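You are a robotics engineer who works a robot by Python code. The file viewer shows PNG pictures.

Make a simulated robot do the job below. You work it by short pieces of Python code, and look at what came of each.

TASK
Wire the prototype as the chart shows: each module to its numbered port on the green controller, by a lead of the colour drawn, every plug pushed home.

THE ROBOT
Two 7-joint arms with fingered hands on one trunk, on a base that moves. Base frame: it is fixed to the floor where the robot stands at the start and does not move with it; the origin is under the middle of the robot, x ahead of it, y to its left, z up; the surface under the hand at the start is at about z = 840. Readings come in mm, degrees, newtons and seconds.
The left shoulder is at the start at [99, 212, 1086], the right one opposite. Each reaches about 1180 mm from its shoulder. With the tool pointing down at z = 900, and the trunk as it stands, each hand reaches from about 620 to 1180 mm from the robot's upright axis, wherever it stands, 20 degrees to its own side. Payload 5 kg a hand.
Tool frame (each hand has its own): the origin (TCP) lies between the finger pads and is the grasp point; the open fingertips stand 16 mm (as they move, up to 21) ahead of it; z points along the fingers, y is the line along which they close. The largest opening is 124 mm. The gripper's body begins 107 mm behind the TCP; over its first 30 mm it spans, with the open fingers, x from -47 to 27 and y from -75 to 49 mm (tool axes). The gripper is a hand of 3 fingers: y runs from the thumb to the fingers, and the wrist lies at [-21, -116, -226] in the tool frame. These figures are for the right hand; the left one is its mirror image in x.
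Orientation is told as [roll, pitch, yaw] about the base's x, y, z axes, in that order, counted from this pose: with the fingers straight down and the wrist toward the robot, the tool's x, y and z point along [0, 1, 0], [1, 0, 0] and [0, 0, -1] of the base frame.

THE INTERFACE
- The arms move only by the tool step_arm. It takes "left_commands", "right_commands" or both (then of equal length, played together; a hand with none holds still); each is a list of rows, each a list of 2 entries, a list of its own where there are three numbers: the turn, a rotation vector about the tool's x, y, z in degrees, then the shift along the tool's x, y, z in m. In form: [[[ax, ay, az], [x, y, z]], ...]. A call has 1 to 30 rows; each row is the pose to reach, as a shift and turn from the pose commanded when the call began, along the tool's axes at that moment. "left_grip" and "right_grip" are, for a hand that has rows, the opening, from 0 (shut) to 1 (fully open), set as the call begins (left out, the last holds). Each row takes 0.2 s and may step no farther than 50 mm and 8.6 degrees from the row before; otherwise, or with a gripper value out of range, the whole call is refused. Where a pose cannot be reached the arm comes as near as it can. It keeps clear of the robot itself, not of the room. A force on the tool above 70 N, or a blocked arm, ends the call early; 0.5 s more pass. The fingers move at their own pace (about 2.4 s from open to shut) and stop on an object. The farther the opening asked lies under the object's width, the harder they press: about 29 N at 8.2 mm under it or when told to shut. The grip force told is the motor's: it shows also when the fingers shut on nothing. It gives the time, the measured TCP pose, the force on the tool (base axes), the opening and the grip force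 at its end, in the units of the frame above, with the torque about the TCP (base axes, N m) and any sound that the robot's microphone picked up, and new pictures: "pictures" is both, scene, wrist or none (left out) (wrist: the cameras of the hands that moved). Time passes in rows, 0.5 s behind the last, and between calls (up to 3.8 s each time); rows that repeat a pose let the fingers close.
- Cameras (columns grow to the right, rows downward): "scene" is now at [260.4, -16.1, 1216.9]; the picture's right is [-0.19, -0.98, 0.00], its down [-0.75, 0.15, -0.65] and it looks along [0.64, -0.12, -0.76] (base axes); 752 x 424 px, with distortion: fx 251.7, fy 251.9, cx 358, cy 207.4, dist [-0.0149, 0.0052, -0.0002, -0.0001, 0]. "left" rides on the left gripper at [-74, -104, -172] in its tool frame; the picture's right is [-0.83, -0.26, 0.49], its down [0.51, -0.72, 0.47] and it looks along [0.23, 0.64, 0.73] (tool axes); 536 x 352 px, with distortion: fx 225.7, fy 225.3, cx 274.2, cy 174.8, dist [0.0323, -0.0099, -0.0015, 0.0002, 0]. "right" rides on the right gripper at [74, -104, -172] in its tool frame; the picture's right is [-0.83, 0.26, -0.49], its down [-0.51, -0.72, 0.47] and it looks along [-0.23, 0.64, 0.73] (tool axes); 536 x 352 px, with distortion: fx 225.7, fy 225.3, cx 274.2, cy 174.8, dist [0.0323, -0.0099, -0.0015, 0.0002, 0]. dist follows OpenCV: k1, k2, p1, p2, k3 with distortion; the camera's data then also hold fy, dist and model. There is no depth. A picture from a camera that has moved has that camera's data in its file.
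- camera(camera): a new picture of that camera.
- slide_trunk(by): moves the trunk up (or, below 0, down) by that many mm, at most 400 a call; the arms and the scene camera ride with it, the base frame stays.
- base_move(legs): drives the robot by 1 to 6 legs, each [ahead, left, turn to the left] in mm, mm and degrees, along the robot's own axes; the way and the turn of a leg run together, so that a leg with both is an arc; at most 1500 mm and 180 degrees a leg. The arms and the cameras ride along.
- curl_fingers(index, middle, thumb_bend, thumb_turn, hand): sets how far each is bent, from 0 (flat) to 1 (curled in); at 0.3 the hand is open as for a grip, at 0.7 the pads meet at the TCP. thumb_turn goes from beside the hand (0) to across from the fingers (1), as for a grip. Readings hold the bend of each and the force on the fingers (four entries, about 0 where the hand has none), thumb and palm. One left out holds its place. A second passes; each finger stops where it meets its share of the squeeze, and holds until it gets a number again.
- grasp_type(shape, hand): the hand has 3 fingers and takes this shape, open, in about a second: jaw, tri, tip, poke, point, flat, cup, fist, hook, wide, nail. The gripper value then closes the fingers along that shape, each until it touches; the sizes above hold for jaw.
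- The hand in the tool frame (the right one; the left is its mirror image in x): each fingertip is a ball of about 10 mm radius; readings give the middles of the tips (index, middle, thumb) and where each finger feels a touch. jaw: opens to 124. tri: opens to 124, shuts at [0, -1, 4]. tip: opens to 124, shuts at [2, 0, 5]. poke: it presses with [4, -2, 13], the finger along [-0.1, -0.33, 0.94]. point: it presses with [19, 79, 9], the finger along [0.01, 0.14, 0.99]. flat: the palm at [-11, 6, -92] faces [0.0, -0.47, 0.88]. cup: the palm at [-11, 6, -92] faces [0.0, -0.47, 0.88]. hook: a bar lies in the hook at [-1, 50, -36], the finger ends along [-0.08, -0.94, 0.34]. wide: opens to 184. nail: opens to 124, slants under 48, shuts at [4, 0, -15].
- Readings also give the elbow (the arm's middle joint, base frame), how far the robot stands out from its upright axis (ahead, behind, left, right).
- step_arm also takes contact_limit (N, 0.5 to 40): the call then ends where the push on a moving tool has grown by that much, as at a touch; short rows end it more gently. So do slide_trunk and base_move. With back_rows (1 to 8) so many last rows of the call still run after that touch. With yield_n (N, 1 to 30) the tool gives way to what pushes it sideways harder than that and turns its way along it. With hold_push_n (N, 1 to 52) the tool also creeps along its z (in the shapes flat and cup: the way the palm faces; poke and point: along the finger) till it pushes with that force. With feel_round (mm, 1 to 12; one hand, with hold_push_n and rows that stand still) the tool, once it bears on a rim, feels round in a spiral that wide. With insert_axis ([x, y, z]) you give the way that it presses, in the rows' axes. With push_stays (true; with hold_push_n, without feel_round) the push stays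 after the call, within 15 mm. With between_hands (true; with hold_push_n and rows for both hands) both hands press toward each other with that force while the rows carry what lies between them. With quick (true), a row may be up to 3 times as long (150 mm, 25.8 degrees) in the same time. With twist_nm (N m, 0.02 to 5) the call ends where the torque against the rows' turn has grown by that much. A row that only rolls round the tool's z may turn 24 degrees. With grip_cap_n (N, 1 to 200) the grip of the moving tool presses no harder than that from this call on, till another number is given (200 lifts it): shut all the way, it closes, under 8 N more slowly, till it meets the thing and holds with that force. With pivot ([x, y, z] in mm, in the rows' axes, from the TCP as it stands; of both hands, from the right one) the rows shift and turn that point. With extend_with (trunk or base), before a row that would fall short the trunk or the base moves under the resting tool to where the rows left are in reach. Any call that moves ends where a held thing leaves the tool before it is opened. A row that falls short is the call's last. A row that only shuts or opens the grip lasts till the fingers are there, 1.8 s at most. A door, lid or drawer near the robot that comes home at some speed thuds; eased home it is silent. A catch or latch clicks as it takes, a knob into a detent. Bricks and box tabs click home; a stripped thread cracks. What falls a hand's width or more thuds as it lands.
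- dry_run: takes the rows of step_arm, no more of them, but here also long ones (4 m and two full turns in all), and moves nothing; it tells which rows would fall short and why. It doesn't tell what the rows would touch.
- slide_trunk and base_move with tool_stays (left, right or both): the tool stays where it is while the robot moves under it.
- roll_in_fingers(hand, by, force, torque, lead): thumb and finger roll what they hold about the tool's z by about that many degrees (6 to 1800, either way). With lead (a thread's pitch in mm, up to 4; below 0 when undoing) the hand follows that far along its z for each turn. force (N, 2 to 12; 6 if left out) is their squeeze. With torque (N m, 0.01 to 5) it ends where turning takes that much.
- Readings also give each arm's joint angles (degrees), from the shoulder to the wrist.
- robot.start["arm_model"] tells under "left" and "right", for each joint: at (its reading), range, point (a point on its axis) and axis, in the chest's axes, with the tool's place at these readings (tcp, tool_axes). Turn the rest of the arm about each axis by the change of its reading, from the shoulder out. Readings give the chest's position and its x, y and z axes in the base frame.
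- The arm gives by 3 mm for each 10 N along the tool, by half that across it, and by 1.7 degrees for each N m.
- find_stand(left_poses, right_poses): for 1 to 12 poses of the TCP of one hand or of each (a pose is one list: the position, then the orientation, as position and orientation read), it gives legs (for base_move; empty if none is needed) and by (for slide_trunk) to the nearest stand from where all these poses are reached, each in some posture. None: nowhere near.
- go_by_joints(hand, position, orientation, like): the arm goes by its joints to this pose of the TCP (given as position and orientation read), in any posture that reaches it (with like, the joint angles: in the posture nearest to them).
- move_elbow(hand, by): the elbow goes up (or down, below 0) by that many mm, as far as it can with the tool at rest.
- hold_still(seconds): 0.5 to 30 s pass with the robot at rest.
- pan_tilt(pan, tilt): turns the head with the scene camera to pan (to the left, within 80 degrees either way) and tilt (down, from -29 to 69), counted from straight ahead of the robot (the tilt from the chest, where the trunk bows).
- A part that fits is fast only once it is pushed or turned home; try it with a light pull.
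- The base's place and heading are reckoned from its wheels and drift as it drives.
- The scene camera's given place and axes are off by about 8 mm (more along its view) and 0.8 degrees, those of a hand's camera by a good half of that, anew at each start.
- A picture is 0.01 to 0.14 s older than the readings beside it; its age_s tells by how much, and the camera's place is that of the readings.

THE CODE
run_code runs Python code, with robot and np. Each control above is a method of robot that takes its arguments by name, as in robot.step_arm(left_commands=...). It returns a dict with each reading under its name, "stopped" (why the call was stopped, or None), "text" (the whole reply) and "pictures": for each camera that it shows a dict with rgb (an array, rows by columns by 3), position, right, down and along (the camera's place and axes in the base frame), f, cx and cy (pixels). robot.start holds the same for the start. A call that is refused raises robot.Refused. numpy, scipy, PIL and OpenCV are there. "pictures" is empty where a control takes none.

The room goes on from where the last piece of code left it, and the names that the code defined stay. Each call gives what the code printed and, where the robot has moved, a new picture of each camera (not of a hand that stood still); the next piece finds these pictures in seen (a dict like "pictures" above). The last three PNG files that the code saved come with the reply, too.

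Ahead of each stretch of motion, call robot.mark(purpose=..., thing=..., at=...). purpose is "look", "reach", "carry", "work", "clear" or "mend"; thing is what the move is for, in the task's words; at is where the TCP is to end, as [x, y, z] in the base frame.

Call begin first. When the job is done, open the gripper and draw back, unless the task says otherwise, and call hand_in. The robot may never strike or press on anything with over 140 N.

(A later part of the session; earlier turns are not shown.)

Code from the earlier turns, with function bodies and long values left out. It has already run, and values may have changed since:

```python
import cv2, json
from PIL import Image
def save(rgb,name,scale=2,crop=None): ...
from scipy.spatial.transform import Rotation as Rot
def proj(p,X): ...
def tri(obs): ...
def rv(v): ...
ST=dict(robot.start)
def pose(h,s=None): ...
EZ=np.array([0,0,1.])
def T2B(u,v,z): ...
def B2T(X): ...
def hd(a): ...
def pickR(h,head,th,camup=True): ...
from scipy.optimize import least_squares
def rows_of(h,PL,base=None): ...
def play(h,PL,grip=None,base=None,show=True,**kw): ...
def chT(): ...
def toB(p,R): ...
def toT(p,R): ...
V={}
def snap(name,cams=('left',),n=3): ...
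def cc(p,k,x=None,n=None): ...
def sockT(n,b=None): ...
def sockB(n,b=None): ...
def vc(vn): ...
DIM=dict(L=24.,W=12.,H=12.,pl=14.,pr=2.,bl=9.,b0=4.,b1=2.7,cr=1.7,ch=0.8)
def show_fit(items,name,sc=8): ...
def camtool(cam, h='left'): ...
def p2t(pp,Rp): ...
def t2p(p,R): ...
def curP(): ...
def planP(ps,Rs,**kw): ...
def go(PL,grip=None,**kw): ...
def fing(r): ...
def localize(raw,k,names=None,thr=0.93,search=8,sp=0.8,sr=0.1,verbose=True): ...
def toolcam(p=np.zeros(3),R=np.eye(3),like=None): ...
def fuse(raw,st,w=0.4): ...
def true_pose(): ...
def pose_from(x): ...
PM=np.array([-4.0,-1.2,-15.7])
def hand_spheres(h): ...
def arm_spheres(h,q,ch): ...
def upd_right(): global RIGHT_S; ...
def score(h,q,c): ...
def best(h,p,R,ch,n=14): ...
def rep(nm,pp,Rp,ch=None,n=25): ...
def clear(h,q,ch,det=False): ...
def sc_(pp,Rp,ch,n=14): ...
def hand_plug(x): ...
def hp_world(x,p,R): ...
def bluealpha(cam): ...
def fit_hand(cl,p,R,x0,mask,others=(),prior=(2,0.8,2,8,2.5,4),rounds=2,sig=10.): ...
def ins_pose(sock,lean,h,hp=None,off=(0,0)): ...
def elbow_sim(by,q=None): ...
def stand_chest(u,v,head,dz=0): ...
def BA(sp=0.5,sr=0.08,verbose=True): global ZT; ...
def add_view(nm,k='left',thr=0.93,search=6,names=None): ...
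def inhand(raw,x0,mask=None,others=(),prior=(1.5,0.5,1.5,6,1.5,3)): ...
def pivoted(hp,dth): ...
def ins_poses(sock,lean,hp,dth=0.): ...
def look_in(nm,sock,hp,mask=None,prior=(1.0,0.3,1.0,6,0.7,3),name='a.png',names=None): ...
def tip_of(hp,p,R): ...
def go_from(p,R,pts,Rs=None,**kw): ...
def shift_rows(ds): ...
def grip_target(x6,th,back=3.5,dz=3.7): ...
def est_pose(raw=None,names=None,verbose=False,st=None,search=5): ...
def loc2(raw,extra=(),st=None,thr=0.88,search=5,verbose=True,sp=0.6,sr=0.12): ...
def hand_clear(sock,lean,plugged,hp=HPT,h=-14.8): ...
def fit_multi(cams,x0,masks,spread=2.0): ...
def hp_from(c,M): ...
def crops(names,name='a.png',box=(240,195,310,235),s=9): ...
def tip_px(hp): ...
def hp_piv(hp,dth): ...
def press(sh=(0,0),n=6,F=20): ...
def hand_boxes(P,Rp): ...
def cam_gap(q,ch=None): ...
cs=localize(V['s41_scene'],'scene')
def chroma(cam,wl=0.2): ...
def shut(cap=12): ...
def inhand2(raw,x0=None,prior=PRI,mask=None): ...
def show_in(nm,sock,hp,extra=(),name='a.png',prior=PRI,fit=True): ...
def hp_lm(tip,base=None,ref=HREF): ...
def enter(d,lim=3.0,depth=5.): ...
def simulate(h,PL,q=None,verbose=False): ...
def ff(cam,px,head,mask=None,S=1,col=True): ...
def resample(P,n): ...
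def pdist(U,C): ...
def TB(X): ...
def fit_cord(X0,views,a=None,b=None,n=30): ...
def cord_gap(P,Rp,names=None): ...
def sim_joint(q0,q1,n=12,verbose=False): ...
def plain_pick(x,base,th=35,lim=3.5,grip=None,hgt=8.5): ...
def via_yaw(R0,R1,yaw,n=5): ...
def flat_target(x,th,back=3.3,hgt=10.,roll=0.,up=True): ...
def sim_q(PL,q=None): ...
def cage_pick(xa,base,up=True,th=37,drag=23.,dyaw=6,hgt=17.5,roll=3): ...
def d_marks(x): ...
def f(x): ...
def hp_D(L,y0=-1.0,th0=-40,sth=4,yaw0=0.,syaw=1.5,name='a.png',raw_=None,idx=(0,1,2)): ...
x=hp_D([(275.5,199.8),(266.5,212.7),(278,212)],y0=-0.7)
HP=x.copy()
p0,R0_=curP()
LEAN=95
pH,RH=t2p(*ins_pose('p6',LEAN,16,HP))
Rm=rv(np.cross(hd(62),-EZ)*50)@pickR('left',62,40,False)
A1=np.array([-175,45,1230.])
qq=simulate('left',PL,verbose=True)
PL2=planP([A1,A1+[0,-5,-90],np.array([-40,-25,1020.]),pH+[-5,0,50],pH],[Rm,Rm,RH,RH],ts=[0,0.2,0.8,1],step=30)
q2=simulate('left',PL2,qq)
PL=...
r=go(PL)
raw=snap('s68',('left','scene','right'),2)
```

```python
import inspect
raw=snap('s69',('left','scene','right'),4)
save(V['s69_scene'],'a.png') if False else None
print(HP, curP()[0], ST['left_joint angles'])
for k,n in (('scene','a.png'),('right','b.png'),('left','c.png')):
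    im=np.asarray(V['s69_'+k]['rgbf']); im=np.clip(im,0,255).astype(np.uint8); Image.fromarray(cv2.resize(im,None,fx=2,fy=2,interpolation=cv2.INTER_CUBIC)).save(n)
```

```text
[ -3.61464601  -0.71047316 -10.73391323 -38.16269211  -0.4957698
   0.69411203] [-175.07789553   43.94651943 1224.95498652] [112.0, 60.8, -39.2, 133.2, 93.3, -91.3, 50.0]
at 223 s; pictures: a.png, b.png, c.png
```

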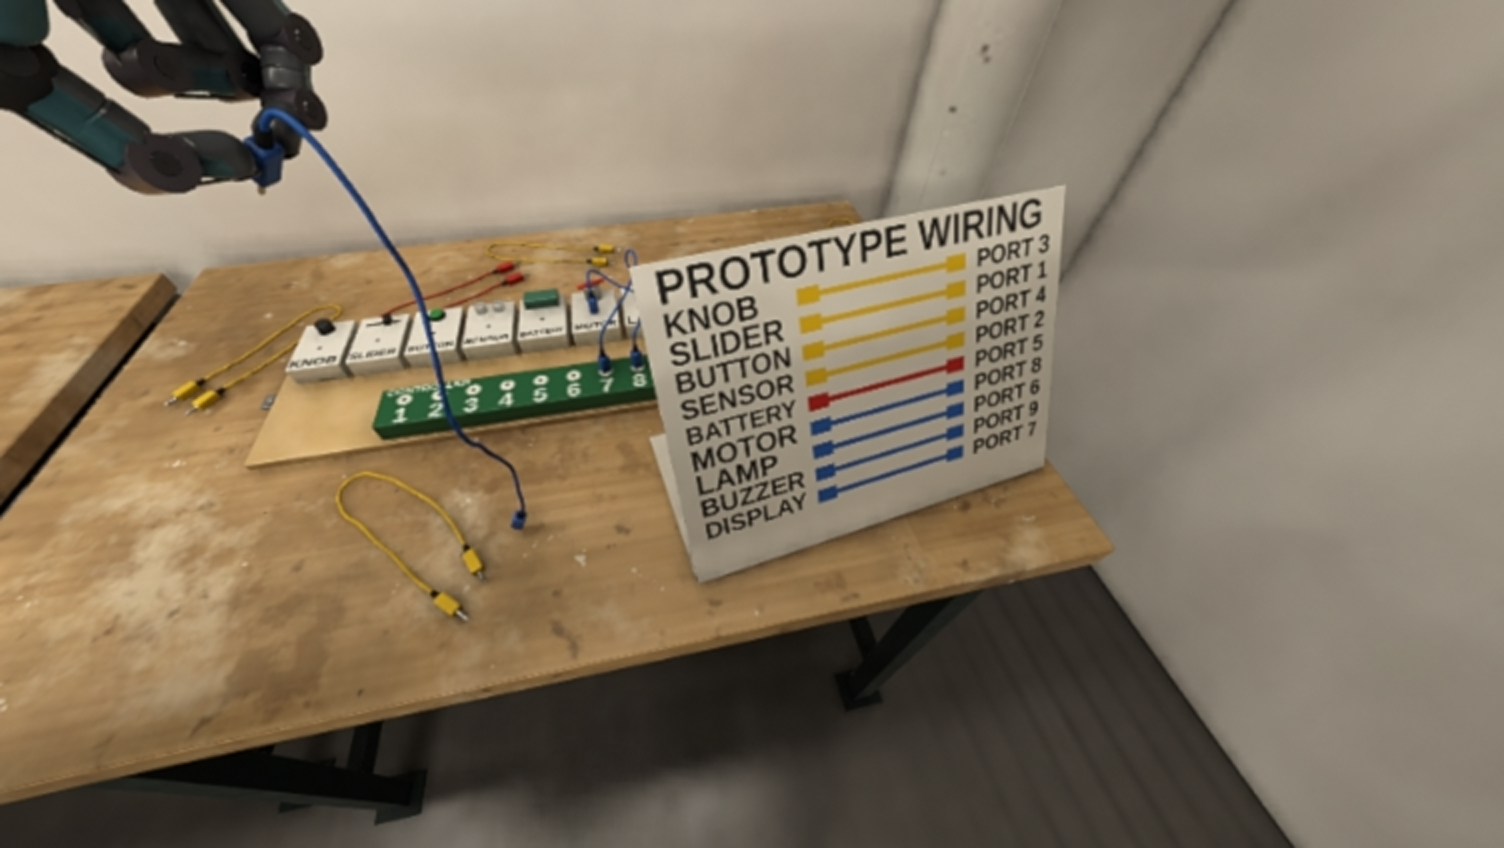

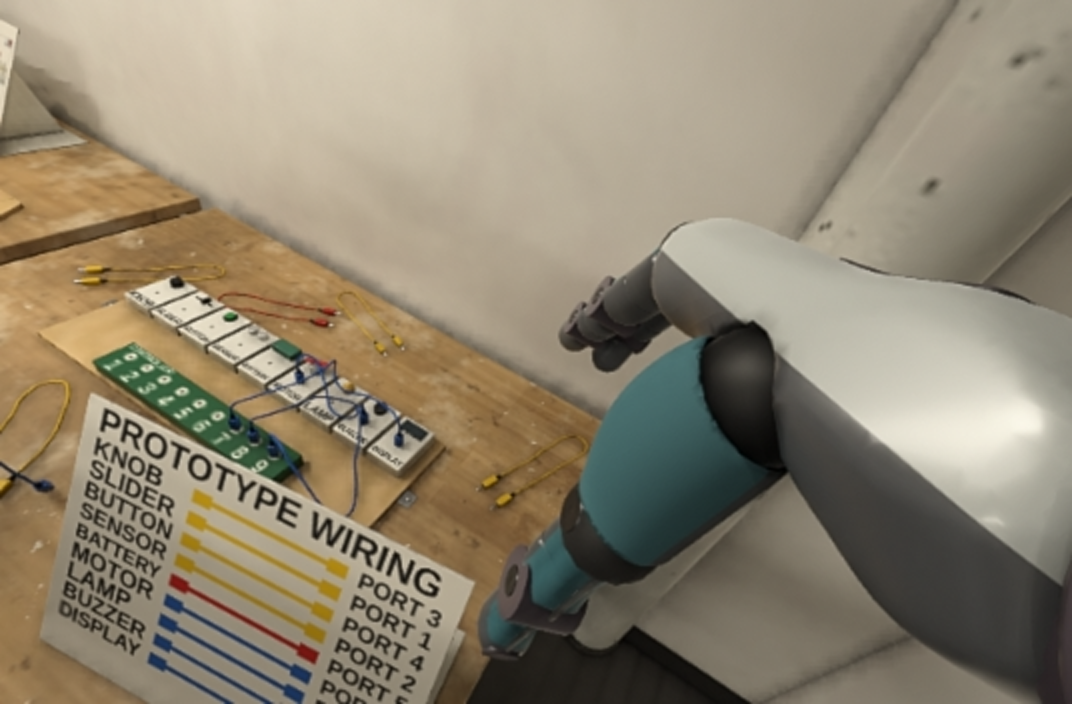

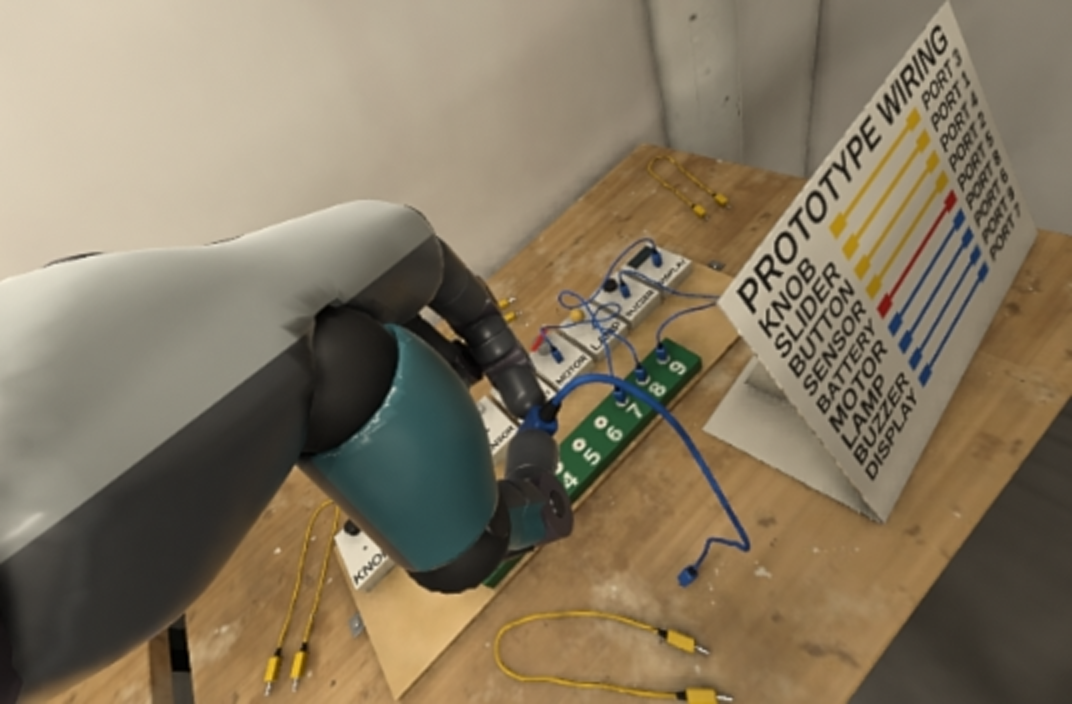

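```python
def zoom(img,box,s,name,gam=0.7,step=5):
    im=np.asarray(img['rgbf'])[box[1]:box[3],box[0]:box[2]]; im=np.clip((im/np.percentile(im,97))**gam*255,0,255).astype(np.uint8); im=cv2.resize(im,None,fx=s,fy=s,interpolation=cv2.INTER_CUBIC)
    for x in range(box[0]-box[0]%step+step,box[2],step): cv2.line(im,(int((x-box[0]+.5)*s),0),(int((x-box[0]+.5)*s),10),(255,0,0),1); cv2.putText(im,str(x),(int((x-box[0]+.5)*s)-10,22),0,0.4,(255,255,0))
    for y in range(box[1]-box[1]%step+step,box[3],step): cv2.line(im,(0,int((y-box[1]+.5)*s)),(10,int((y-box[1]+.5)*s)),(255,0,0),1); cv2.putText(im,str(y),(12,int((y-box[1]+.5)*s)+4),0,0.4,(255,255,0))
    if name: Image.fromarray(im).save(name)
    return im
zoom(V['s69_scene'],(105,50,165,105),14,'a.png'); zoom(V['s69_left'],(250,190,300,230),16,'b.png')
cs=localize(V['s69_scene'],'scene',thr=0.85); pB,RB,cl=loc2(V['s69_left'])
print(toT(pB,RB)[0], toT(*true_pose())[0])
for hp in (HP,):
    c_,M_=hp_world(hp,pB,RB); print(proj(cs,[c_+27.4*M_[:,0],c_-22.6*M_[:,0]]), proj(cl,pB+d_marks(hp)@RB.T))
```

```text
scene ['p1', 'p3', 'p4', 'p5', 'p6', 'm1', 'm2', 'm4', 'm5'] n [ 0.14  0.11  0.12 -0.04 -0.01  0.05] rms 0.08
n [ 0.01  0.36  0.11 -0.12  0.05  0.04] {'p5': [0.0, -0.1], 'p6': [0.0, -0.1], 'm1': [-0.1, 0.1]}
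[-173.02357737   44.19556745 1209.06659165] [-173.00680723   44.31385725 1208.83951603]
[[128.59051731  96.25342638]
 [129.17016851  61.10134782]] [[275.20072559 199.75843279]
 [266.72319533 212.42682177]
 [278.0883958  212.34595135]
 [263.80360016 202.1990264 ]
 [255.24878349 218.42853002]
 [256.804161   231.80466429]]
at 223 s; pictures: a.png, b.png
```

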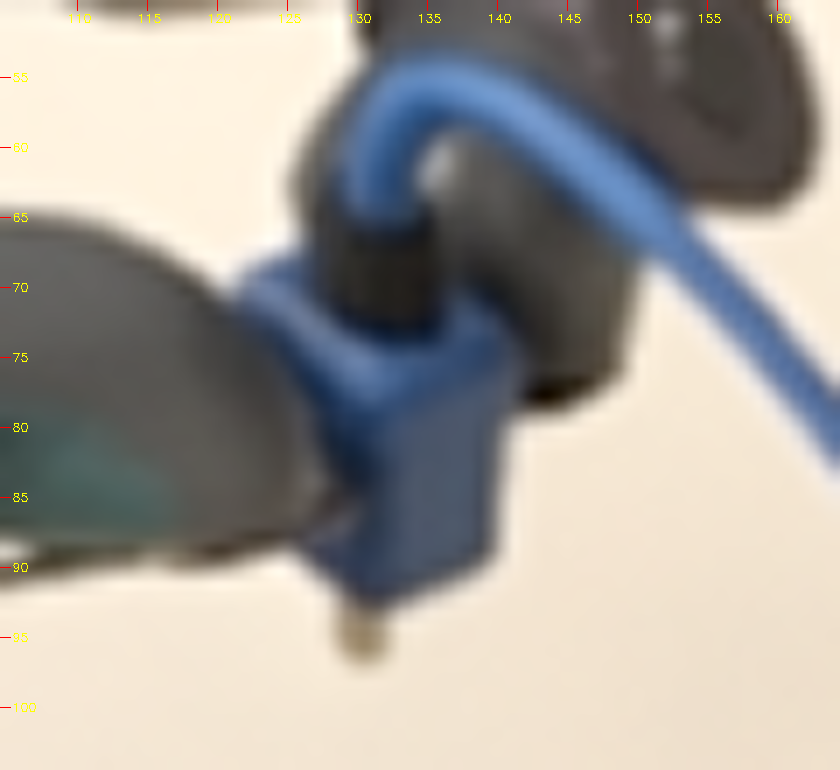

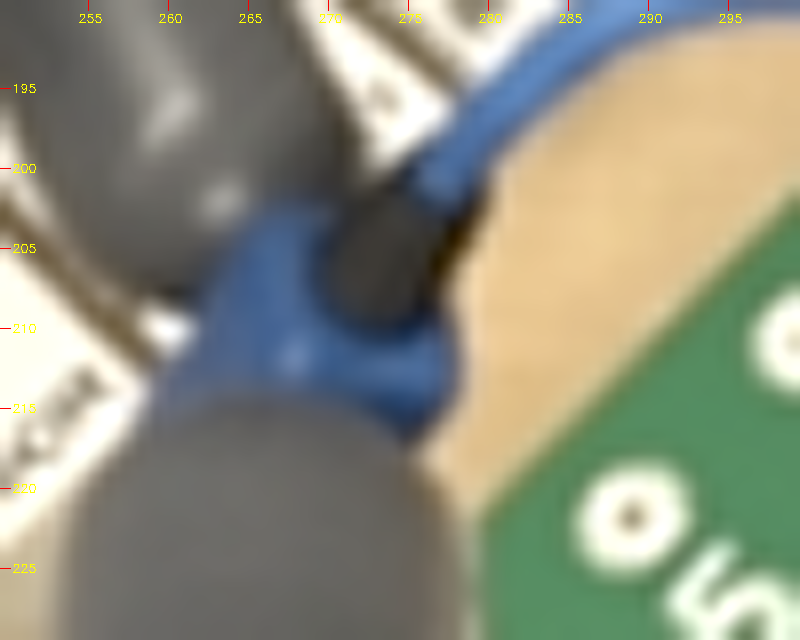

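```python
print(DIM, PM)
Ll=np.array([(276.9,201.0),(267.8,211.8),(278.0,212.3),(265.5,202.8)])
Ls=np.array([(130.3,96.0),(132,65.5),(131,77.6),(141.3,74),(121.8,70.3),(130.8,92.6),(139.5,89.3)])
def smarks(x):
    c_,M_=hand_plug(x); a,s,n=M_.T; s=s*np.sign(-s[1]); w=5.5
    return np.array([c_+27.0*a,c_-22.6*a,c_-12.1*a+w*s-w*n,c_-12.1*a-w*s-w*n,c_-12.1*a+w*s+w*n,c_+12.1*a+w*s-w*n,c_+12.1*a-w*s-w*n])
print(proj(cs,pB+smarks(HP)@RB.T).round(1))
def f(x):
    hp=x[:6]
    r1=(proj(cl,pB+d_marks(hp)[:4]@RB.T)-Ll)/0.5
    r2=(proj(cs,pB+x[6:9]+smarks(hp)@RB.T)-Ls)/0.6
    return np.r_[r1.ravel(),r2.ravel(),x[6:9]/1.5,(hp[1]+0.4)/0.5,hp[4]/2,(hp[5]-2)/4]
s=least_squares(f,np.r_[HP,0,0,0]); x=s.x; print(x.round(1)); print(f(x).round(1))
HP2=x[:6]; c_,M_=hand_plug(HP2); print('tip',c_+27.4*M_[:,0],'old',hand_plug(HP)[0]+27.4*hand_plug(HP)[1][:,0])
cov=np.linalg.inv(s.jac.T@s.jac); print(np.sqrt(np.diag(cov)).round(2))
c2,M2=hp_world(HP2,pB,RB); show_fit([(cl,c2,M2,DIM),(cs,c2+x[6:9],M2,DIM)],'a.png')
print('axis table',hp_world(HP2,*toT(pB,RB))[1][:,0])
```

```text
{'L': 25.2, 'W': 11.0, 'H': 11.0, 'pl': 14.8, 'pr': 1.6, 'bl': 10.0, 'b0': 3.7, 'b1': 2.5, 'cr': 1.7, 'ch': 1.1} [ -4.   -1.2 -15.7]
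[[128.6  96. ]
 [129.2  61.1]
 [130.8  76.3]
 [139.7  71.3]
 [117.8  67.3]
 [130.4  93.1]
 [138.7  88. ]]
[ -3.3   0.1  -9.4 -35.1  -2.3   4.6   1.1   0.3  -0.8]
[ 0.  -0.9 -0.8  1.   1.1  2.1 -0.3 -1.6 -1.5 -0.3 -0.1 -2.   2.2  2.1
  1.   0.3 -2.6 -1.9  0.4  2.3  0.9 -0.2  0.8  0.2 -0.5  1.  -1.2  0.6]
tip [19.13212168  1.17879725  6.34950308] old [17.92805508 -0.47338898  6.19581864]
[0.38 0.45 0.81 0.6  0.77 1.42 1.4  0.49 0.78]
axis table [ 0.35215571  0.61326717 -0.70702881]
at 223 s; pictures: a.png
```

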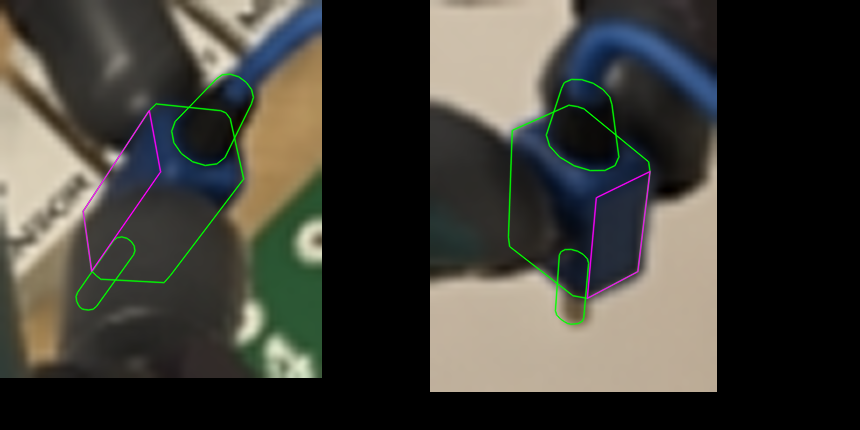

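```python
cr=localize(V['s69_right'],'right',thr=0.8)
try:
    X=tri([(cs,(259.3,260)),(cr,(22,242.7)),(cl,(343.3,287.5))]); print(X, B2T(X[0] if isinstance(X,tuple) else X))
except Exception as e: print(e)
print([k for k in ('A1','PL2','Rm') if k in globals()], A1)
```

```text
right ['p1', 'p3', 'p4', 'p5', 'p6', 'm1', 'm2', 'm3', 'm4', 'm5'] n [-0.32  0.23  0.3  -0.08  0.02  0.01] rms 0.06
(array([ 630.47600279, -153.54868118,  864.12046008]), [array([-0. , -0.3]), array([-0.2,  0.3]), array([-0.1,  0.1])]) [-184.36724552   21.71352247  864.12046008]
['A1', 'PL2', 'Rm'] [-175.   45. 1230.]
at 223 s; pictures: none, as the robot has not moved
```

```python
ch=chT()
for up in (True,False):
    print('U' if up else 'D',' '.join('%d:%s'%(h,sc_([-180,10,846],pickR('left',h,34,up),ch,10)) for h in range(-180,180,20)))
```

```text
U -180:  57 -160:  57 -140:  57 -120:  56 -100:  25 -80:  .  -60:  .  -40:  .  -20:  11 0:   7 20: -14 40: -51 60: -45 80:   6 100:  16 120:  14 140:  57 160:  57
D -180:   0 -160:  25 -140:  42 -120:  55 -100:  55 -80:  55 -60:  55 -40:  55 -20:  45 0:  19 20:  .  40:  .  60:  .  80:  17 100:  -5 120: -22 140: -49 160: -46
at 223 s; pictures: none, as the robot has not moved
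```

```python
HP=HP2.copy(); HP[4]=-1.6
p0,R0=curP()
for lean in (85,95,105,115):
    pI,RI=ins_pose('p6',lean,16,HP); PI,_=t2p(pI,RI)
    for eb in (0,120):
        q0=elbow_sim(eb) if eb else None
        PL=planP([p0,p0+[10,0,-110],np.array([-50,-25,1010.]),PI],[R0,RI,RI],ts=[0,0.8,1],step=30)
        print(lean,eb,end=' '); q1=simulate('left',PL,q0)
print(np.degrees(Rot.from_matrix(RI@R0.T).as_rotvec()))
```

```text
85 0 n 14 q_end [ 70.  56. -48. 121.  55. -40.  82.] elbowT [-411.  474.  970.] err 0.0 margin 6 cam 99 jump 6 {'chart': 123, 'table': 57, 'boxes': 37, 'feat': 95, 'plugs': 29}
85 120 n 14 q_end [110.  63. -97. 121.  40. -23. 112.] elbowT [-365.  502. 1128.] err 0.0001 margin 6 cam 99 jump 9 {'chart': 123, 'table': 101, 'boxes': 37, 'feat': 95, 'plugs': 29}
95 0 n 14 q_end [ 68.  55. -47. 126.  37. -46. 100.] elbowT [-414.  469.  958.] err 0.0 margin 4 cam 99 jump 7 {'chart': 117, 'table': 47, 'boxes': 37, 'feat': 100, 'plugs': 29}
95 120 n 14 q_end [108.  62. -96. 126.  23. -34. 132.] elbowT [-363.  499. 1121.] err 0.0001 margin 4 cam 99 jump 11 {'chart': 117, 'table': 101, 'boxes': 37, 'feat': 100, 'plugs': 29}
105 0 n 14 q_end [ 67.  53. -49. 129.  24. -56. 114.] elbowT [-410.  458.  945.] err 0.0 margin 2 cam 99 jump 8 {'chart': 111, 'table': 33, 'boxes': 37, 'feat': 106, 'plugs': 26}
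105 120 n 14 q_end [109.  60. -98. 129.  14. -47. 145.] elbowT [-349.  490. 1120.] err 0.0001 margin 2 cam 99 jump 12 {'chart': 111, 'table': 101, 'boxes': 37, 'feat': 106, 'plugs': 26}
115 0 n 14 q_end [ 69.  51. -52. 132.  14. -67. 126.] elbowT [-394.  444.  937.] err 0.0072 margin 0 cam 99 jump 9 {'chart': 88, 'table': 19, 'boxes': 37, 'feat': 114, 'plugs': 24}
115 120 n 14 q_end [ 111.   57. -101.  132.   10.  -61.  155.] elbowT [-325.  473. 1122.] err 0.0071 margin 0 cam 99 jump 13 {'chart': 88, 'table': 101, 'boxes': 37, 'feat': 114, 'plugs': 24}
[-46.87401456   0.91836803  55.28817472]
at 223 s; pictures: none, as the robot has not moved
```

```python
LEAN=88
pI,RI=ins_pose('p6',LEAN,18,HP); PI,_=t2p(pI,RI)
PL=planP([p0,p0+[25,-5,-90],np.array([-30,-30,1020.]),PI],[R0,RI,RI],ts=[0,0.8,1],step=26)
q1=simulate('left',PL,verbose=True)
robot.mark(purpose='carry',thing='blue lead to port 6',at=PL[-1][0].round().tolist())
r=play('left',PL,contact_limit=None) if False else play('left',PL); fing(r)
raw=snap('s70',('left','scene','right'),4)
zoom(V['s70_scene'],(190,130,350,300),6,'a.png',step=10); zoom(V['s70_right'],(0,130,240,290),5,'b.png',step=10); save(V['s70_left']['rgb'],'c.png')
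```

```text
0 [-170.   43. 1197.] [110.  62. -39. 134.  92. -89.  51.] 0.0 92 {}
1 [-162.   40. 1174.] [105.  64. -39. 135.  90. -84.  54.] 0.0 86 {}
2 [-153.   35. 1152.] [101.  66. -39. 136.  87. -79.  56.] 0.0 80 {}
3 [-142.   29. 1130.] [ 97.  67. -40. 136.  84. -74.  59.] 0.0 74 {}
4 [-129.   22. 1110.] [ 93.  68. -40. 136.  81. -70.  63.] 0.0 67 {}
5 [-116.   14. 1091.] [ 90.  67. -41. 136.  78. -66.  66.] 0.0 61 {}
6 [-100.    5. 1074.] [ 87.  67. -42. 135.  74. -62.  70.] 0.0 54 {}
7 [ -84.   -5. 1058.] [ 85.  65. -43. 134.  70. -59.  74.] 0.0 48 {}
8 [ -69.  -15. 1042.] [ 82.  64. -44. 133.  66. -56.  78.] 0.0 43 {}
9 [ -54.  -23. 1024.] [ 79.  63. -44. 132.  62. -53.  82.] 0.0 39 {}
10 [ -40.  -30. 1005.] [ 76.  61. -44. 130.  58. -50.  86.] 0.0 37 {'table': 97}
11 [-28. -37. 985.] [ 72.  60. -44. 129.  54. -47.  90.] 0.0 37 {'table': 86, 'plugs': 83}
12 [-17. -41. 963.] [ 71.  58. -45. 127.  52. -45.  90.] 0.0 39 {'table': 77, 'boxes': 86, 'plugs': 62}
13 [ -8. -44. 941.] [ 70.  57. -46. 125.  51. -44.  89.] 0.0 43 {'table': 64, 'boxes': 63, 'plugs': 43}
14 [ -2. -45. 924.] [ 69.  56. -47. 123.  50. -42.  88.] 0.0 45 {'table': 57, 'boxes': 47, 'plugs': 33}
15 [  0. -46. 916.] [ 69.  56. -47. 123.  49. -42.  87.] 0.0 46 {'table': 53, 'boxes': 39, 'feat': 97, 'plugs': 30}
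n 16 q_end [ 69.  56. -47. 123.  49. -42.  87.] elbowT [-413.  473.  965.] err 0.0 margin 8 cam 99 jump 5 {'chart': 119, 'table': 53, 'boxes': 39, 'feat': 97, 'plugs': 30}
Traceback (most recent call last):
  File "code182", line 6, in <module>
    r=play('left',PL,contact_limit=None) if False else play('left',PL); fing(r)
                                                       ~~~~^^^^^^^^^^^
  File "code10", line 43, in play
    r=robot.step_arm(**a,**kw); upd(r,show,h); base=None
Refused: row 1 steps farther than a row can; nothing moved
at 223 s; pictures: scene
```

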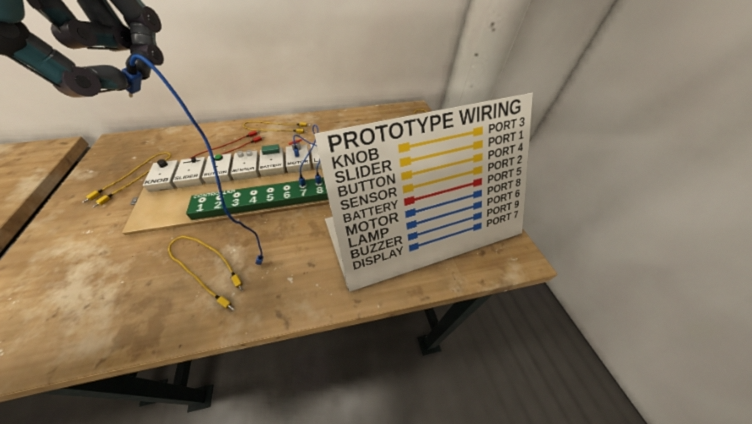

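```python
Rs0=R0.copy()
R0=np.array([[0.,1,0],[1,0,0],[0,0,-1]])
print(pose('left')[1].round(3)); print(camtool(V['s69_left'])[1].round(3))
import types,dis
used=set()
def names(co):
    for i in dis.get_instructions(co):
        if i.opname in('LOAD_GLOBAL',): used.add(i.argval)
    for c in co.co_consts:
        if isinstance(c,types.CodeType): names(c)
G=globals()
for k,v in list(G.items()):
    if isinstance(v,types.FunctionType) and v.__globals__ is G: names(v.__code__)
    if isinstance(v,type) and v.__module__ in ('__main__',G.get('__name__')):
        for m in vars(v).values():
            if isinstance(m,types.FunctionType): names(m.__code__)
print(sorted(k for k in used if k in G and not isinstance(G[k],(types.FunctionType,types.ModuleType,type))))
print(sorted(k for k in used if k in G and isinstance(G[k],types.FunctionType) and len(k)<=4))
```

```text
[[ 0.67   0.737 -0.092]
 [ 0.722 -0.675 -0.151]
 [-0.174  0.035 -0.984]]
[[ 0.67   0.737 -0.094]
 [ 0.722 -0.675 -0.152]
 [-0.175  0.034 -0.984]]
['ARM', 'BD', 'CAL', 'CAMT', 'CE', 'CH0', 'CH_A', 'CH_B', 'CH_T', 'CORD', 'DIM', 'EP', 'EPO', 'EZ', 'FEAT', 'FT', 'HP', 'HREF', 'HS', 'IT', 'LAB', 'LM', 'LOG', 'Ll', 'Ls', 'MK_U', 'MNOM', 'NV', 'OBS', 'P0', 'PLUGGED', 'PM', 'PQ', 'R0', 'RB', 'RIGHT_S', 'Rt', 'SN', 'ST', 'TNOM', 'TO', 'TOUCH', 'TU', 'TV', 'V', 'VIEWS', 'Z0', 'ZT', 'a', 'c', 'cl', 'cs', 'pB', 'raw', 'rng', 'robot', 'sy', 'used']
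['B2T', 'RT', 'T2B', 'TB', 'best', 'bez', 'camK', 'camR', 'cc', 'chT', 'circ', 'cur', 'fing', 'fuse', 'gn', 'gray', 'hd', 'loc2', 'mkwt', 'onz', 'p2t', 'path', 'play', 'pose', 'proj', 'q', 'ray', 'rect', 'rel', 'rv', 'rvec', 'setT', 'snap', 'sols', 't2p', 'toB', 'toT', 'upd', 'vc']
at 223 s; pictures: none, as the robot has not moved
```

```python
p0,Ra=curP()
PL=planP([p0,p0+[25,-5,-90],np.array([-30,-30,1020.]),PI],[Ra,RI,RI],ts=[0,0.8,1],step=26)
q1=simulate('left',PL)
rw=rows_of('left',PL); print(np.round(rw[0][0],1),np.round(rw[0][1],3),np.round(rw[-1][0],1),np.round(rw[-1][1],3))
assert np.linalg.norm(rw[0][0])<5
r=play('left',PL); fing(r)
raw=snap('s70',('left','scene','right'),4)
zoom(V['s70_scene'],(190,130,350,300),6,'a.png',step=10); zoom(V['s70_right'],(0,130,240,290),5,'b.png',step=10); save(V['s70_left']['rgb'],'c.png')
```

```text
n 16 q_end [ 69.  56. -47. 123.  49. -42.  87.] elbowT [-413.  473.  965.] err 0.0 margin 8 cam 99 jump 5 {'chart': 119, 'table': 53, 'boxes': 39, 'feat': 97, 'plugs': 30}
[-0.4 -1.9 -1.2] [0.003 0.002 0.013] [-13.2 -43.8 -29.4] [0.043 0.184 0.298]
left t 226.5 p [786.8, -271.9, 914.9] o [-54.6, 2.8, -11.2] F [0.3, -0.9, 0.8] w 6.1 g 5.5 q [69.5, 56.1, -47.8, 122.6, 49.3, -41.6, 87.9] elb [552.4, 346.8, 966.0]
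  | left joints allow a turn about the tool's z of: [30.0, -110.0]
   tips [[-5.9, 13.5, -14.2], [13.5, -2.8, -69.9], [-3.8, -15.9, -16.8]] ff [4.6, 0.0, 0.0, 0.0, 4.5, 0.0] T [0.01, -0.03, -0.03] {'left_touch': [[-4.6, 5.6, -14.6], None, [-3.3, -6.2, -15.6]]}
at 226 s; pictures: scene, left, a.png, b.png, c.png
```

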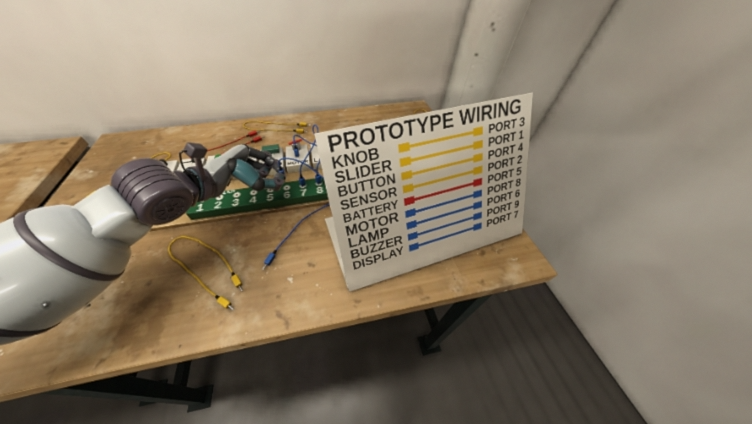

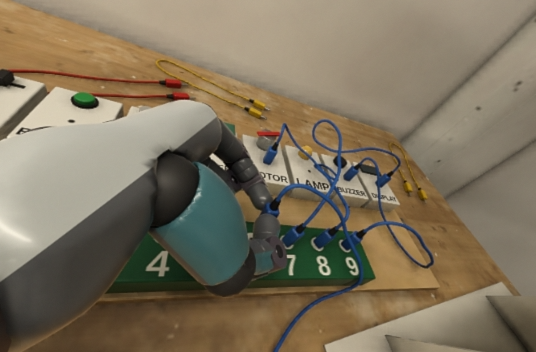

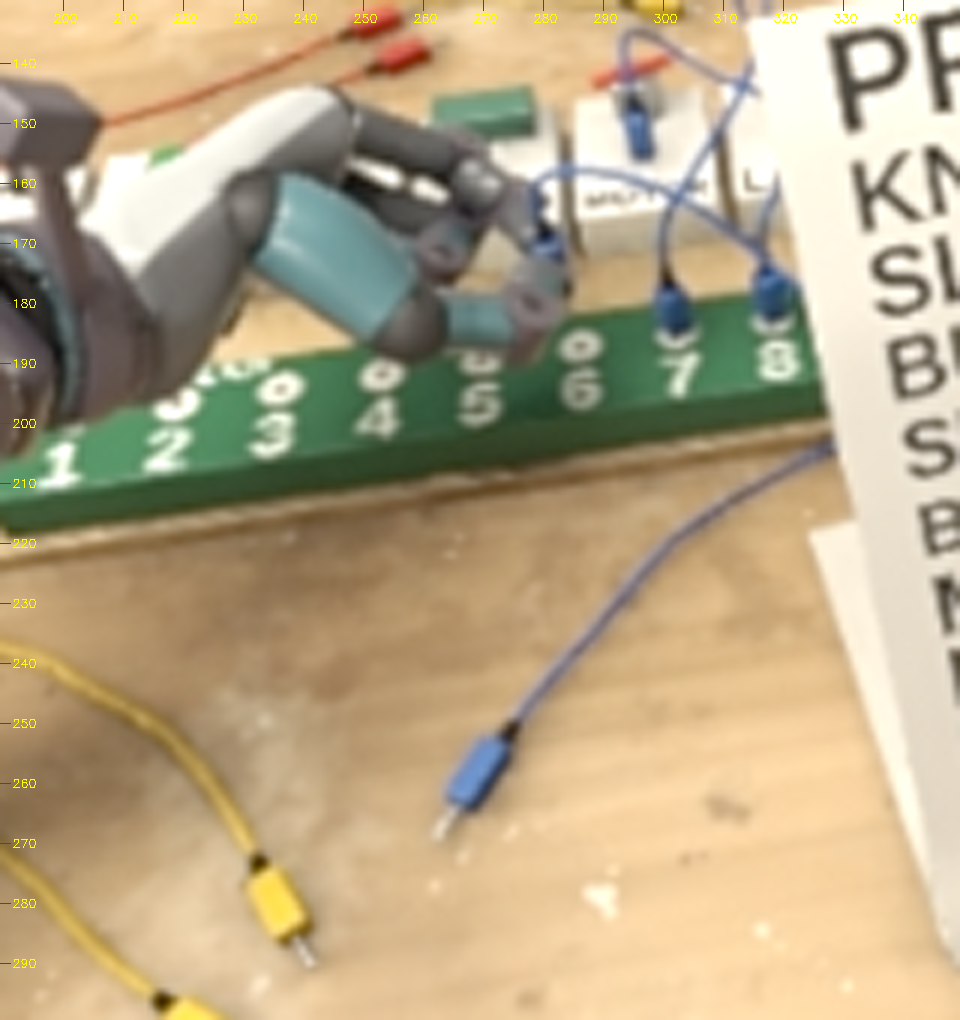

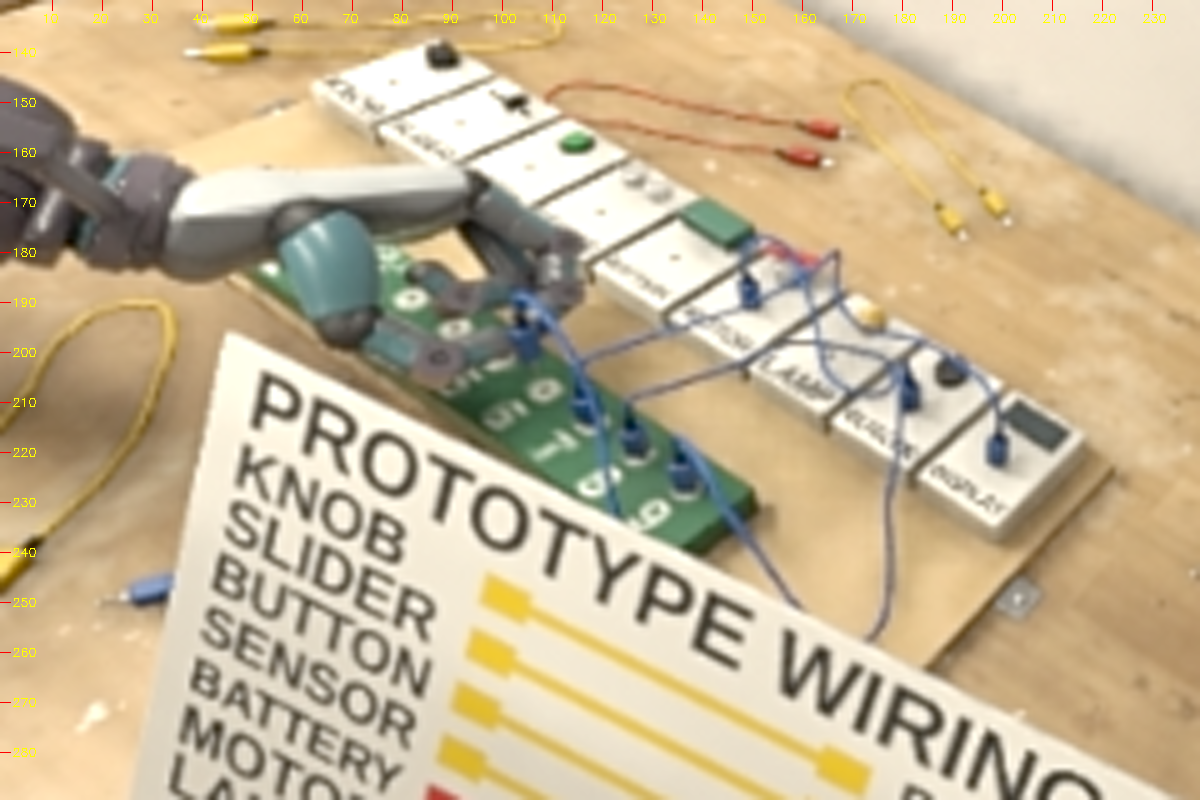

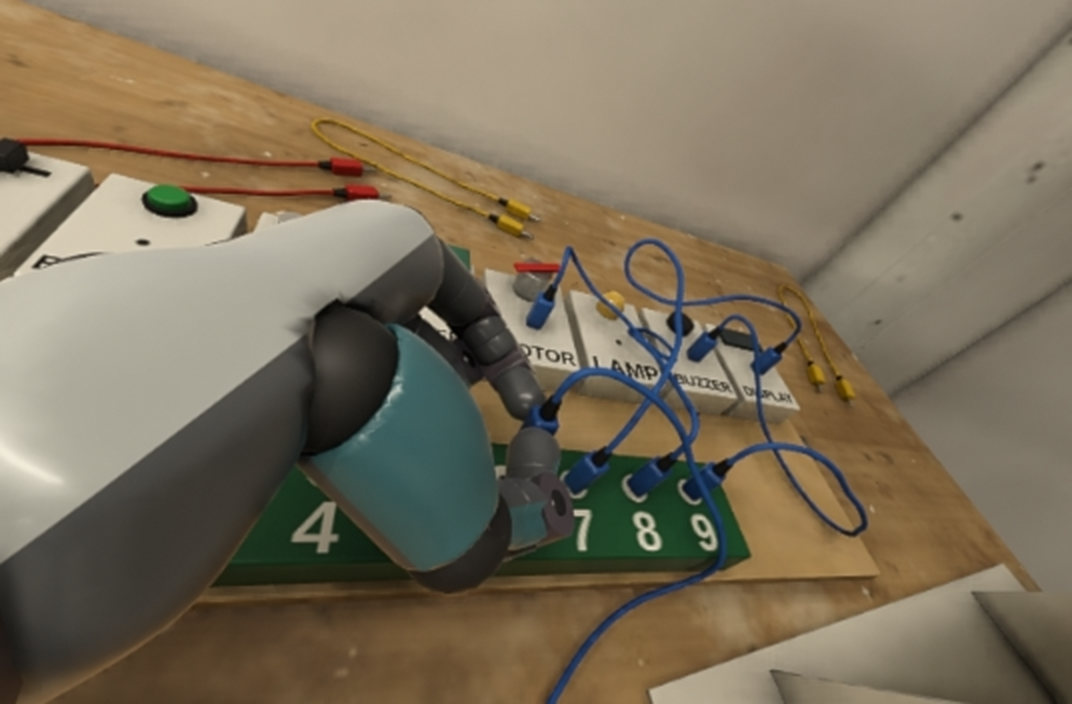

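```python
crops(['s69','s70'],'a.png',(250,190,300,230),12)
pB,RB,cl=loc2(V['s70_left']); p,R=toT(pB,RB); print(p, toT(*pose('left'))[0])
print('tip rel',(tip_of(HP,p,R)-sockT('p6')).round(1),hp_world(HP,p,R)[1][:,0].round(3))
cr=localize(V['s70_right'],'right',thr=0.8); cs=localize(V['s70_scene'],'scene',thr=0.8)
c2,M2=hp_world(HP,pB,RB); show_fit([(cl,c2,M2,DIM),(cr,c2,M2,DIM),(cs,c2,M2,DIM)],'b.png')
zoom(V['s70_right'],(92,182,122,216),24,'c.png')
print(proj(cr,[c2+27.4*M2[:,0],c2+12.6*M2[:,0],c2-12.6*M2[:,0],sockB('p6')]))
```

```text
n [ 0.16 -0.03 -0.01 -0.03  0.03  0.1 ] {'m3': [-0.0, 0.1], 'm7': [-0.0, -0.2]}
[ 5.63390315e-01 -4.38114374e+01  9.15706402e+02] [ 6.08018848e-01 -4.33124596e+01  9.14900000e+02]
tip rel [-0.2  2.  17.6] [-0.021 -0.    -1.   ]
right ['p3', 'p4', 'p5', 'p6', 'm1', 'm2', 'm3', 'm4', 'm5'] n [-0.66 -0.12  0.36 -0.13  0.02  0.05] rms 0.2
scene ['p3', 'p4', 'p5', 'p6'] n [ 0.02  0.04  0.21 -0.01  0.02  0.01] rms 0.1
[[106.67285571 203.68576007]
 [105.5222547  200.47038013]
 [103.48545805 194.78889089]
 [108.64081097 207.58959531]]
at 226 s; pictures: a.png, b.png, c.png
```

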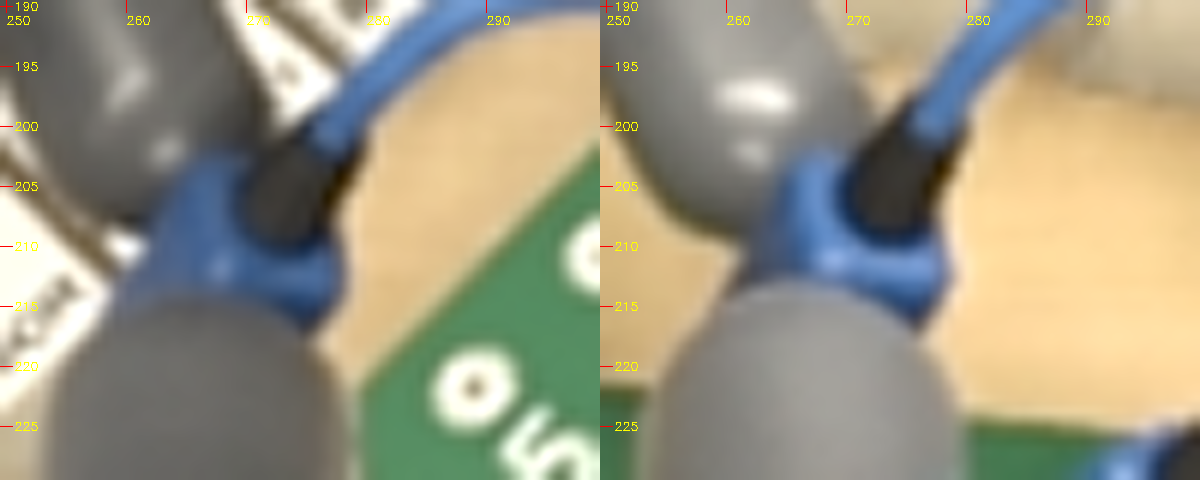

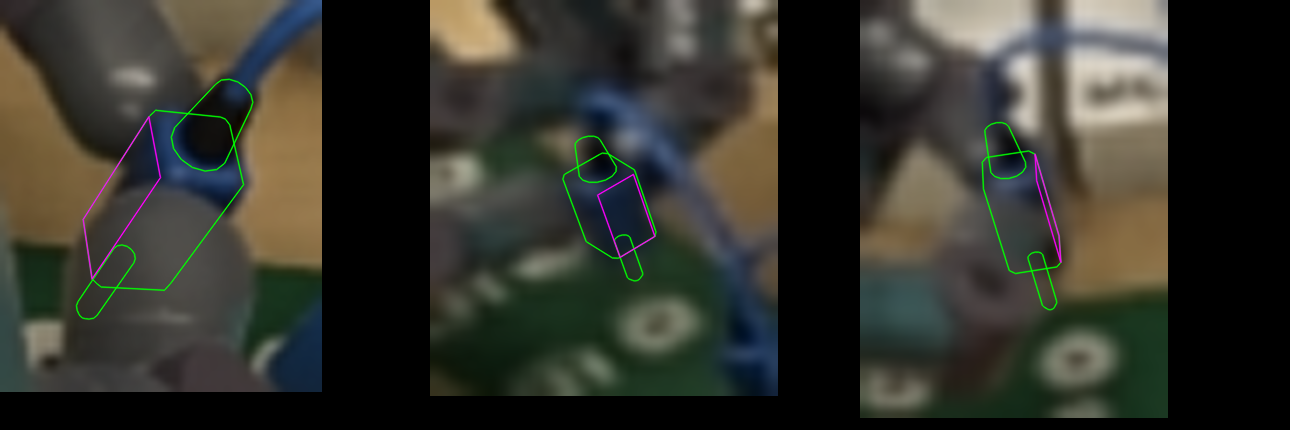

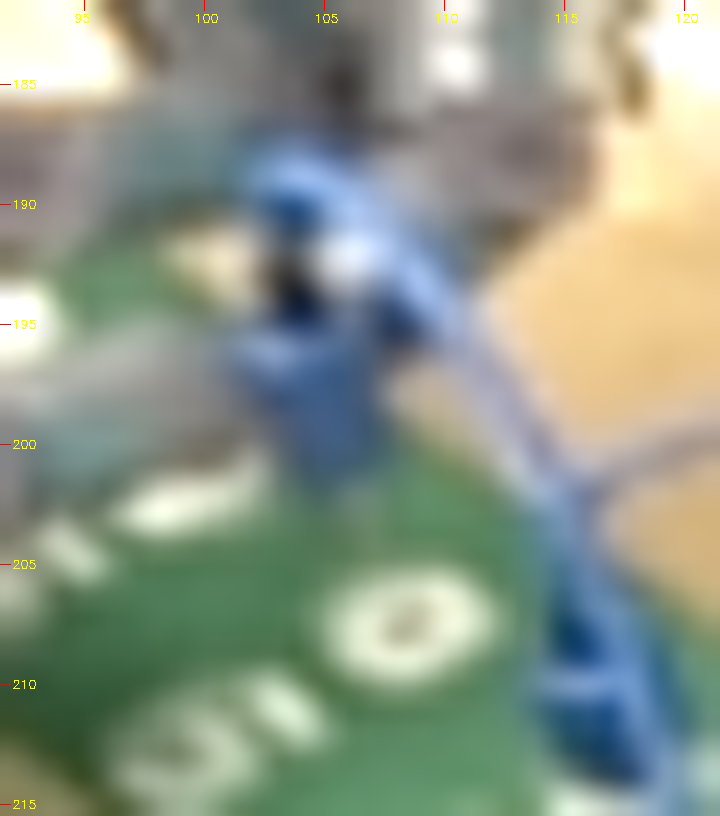

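```python
robot.mark(purpose='work',thing='blue plug into port 6',at=(np.array(ST['left_position'])-[0,0,32]).round().tolist())
r=enter(np.array([0.1,2.0,17.6]),lim=4,depth=4.5)
raw=snap('s71',('left','right'),4)
crops(['s70','s71'],'a.png',(250,190,300,230),12)
pB,RB,cl=loc2(V['s71_left']); p,R=toT(pB,RB); print('tip rel',(tip_of(HP,p,R)-sockT('p6')).round(1),hp_world(HP,p,R)[1][:,0].round(3))
zoom(V['s71_right'],(92,186,122,220),24,'c.png')
```

```text
left t 228.3 p [784.1, -274.3, 896.3] o [-54.6, 2.8, -11.2] F [0.4, 0.4, -0.2] w 6.4 g 7.8 q [67.7, 55.4, -47.9, 121.9, 47.5, -40.5, 87.7] elb [547.1, 345.0, 958.6]
STOPPED: stopped in row 4 (left hand): the force on the tool changed by as much as was asked; the commanded pose now lies on the row's line, as far along as the tool got
  | left joints allow a turn about the tool's z of: [30.0, -110.0] | stopped in row 4 (left hand): the force on the tool changed by as much as was asked; the commanded pose now lies on the row's line, as far along as the tool got
   tips [[-5.7, 12.0, -13.9], [12.7, -3.3, -71.6], [-3.3, -13.4, -16.8]] ff [5.8, 0.0, 0.0, 0.0, 5.8, 0.1] T [0.01, -0.01, 0.0] {'left_touch': [[-2.6, 4.6, -12.7], None, [-3.4, -6.7, -12.3]]}
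n [ 0.06 -0.05  0.    0.    0.01  0.02] {'m3': [-0.0, 0.0], 'm7': [-0.0, -0.0]}
tip rel [-1.2 -1.2 -1.4] [-0.021  0.002 -1.   ]
at 228 s; pictures: scene, left, a.png, c.png
```

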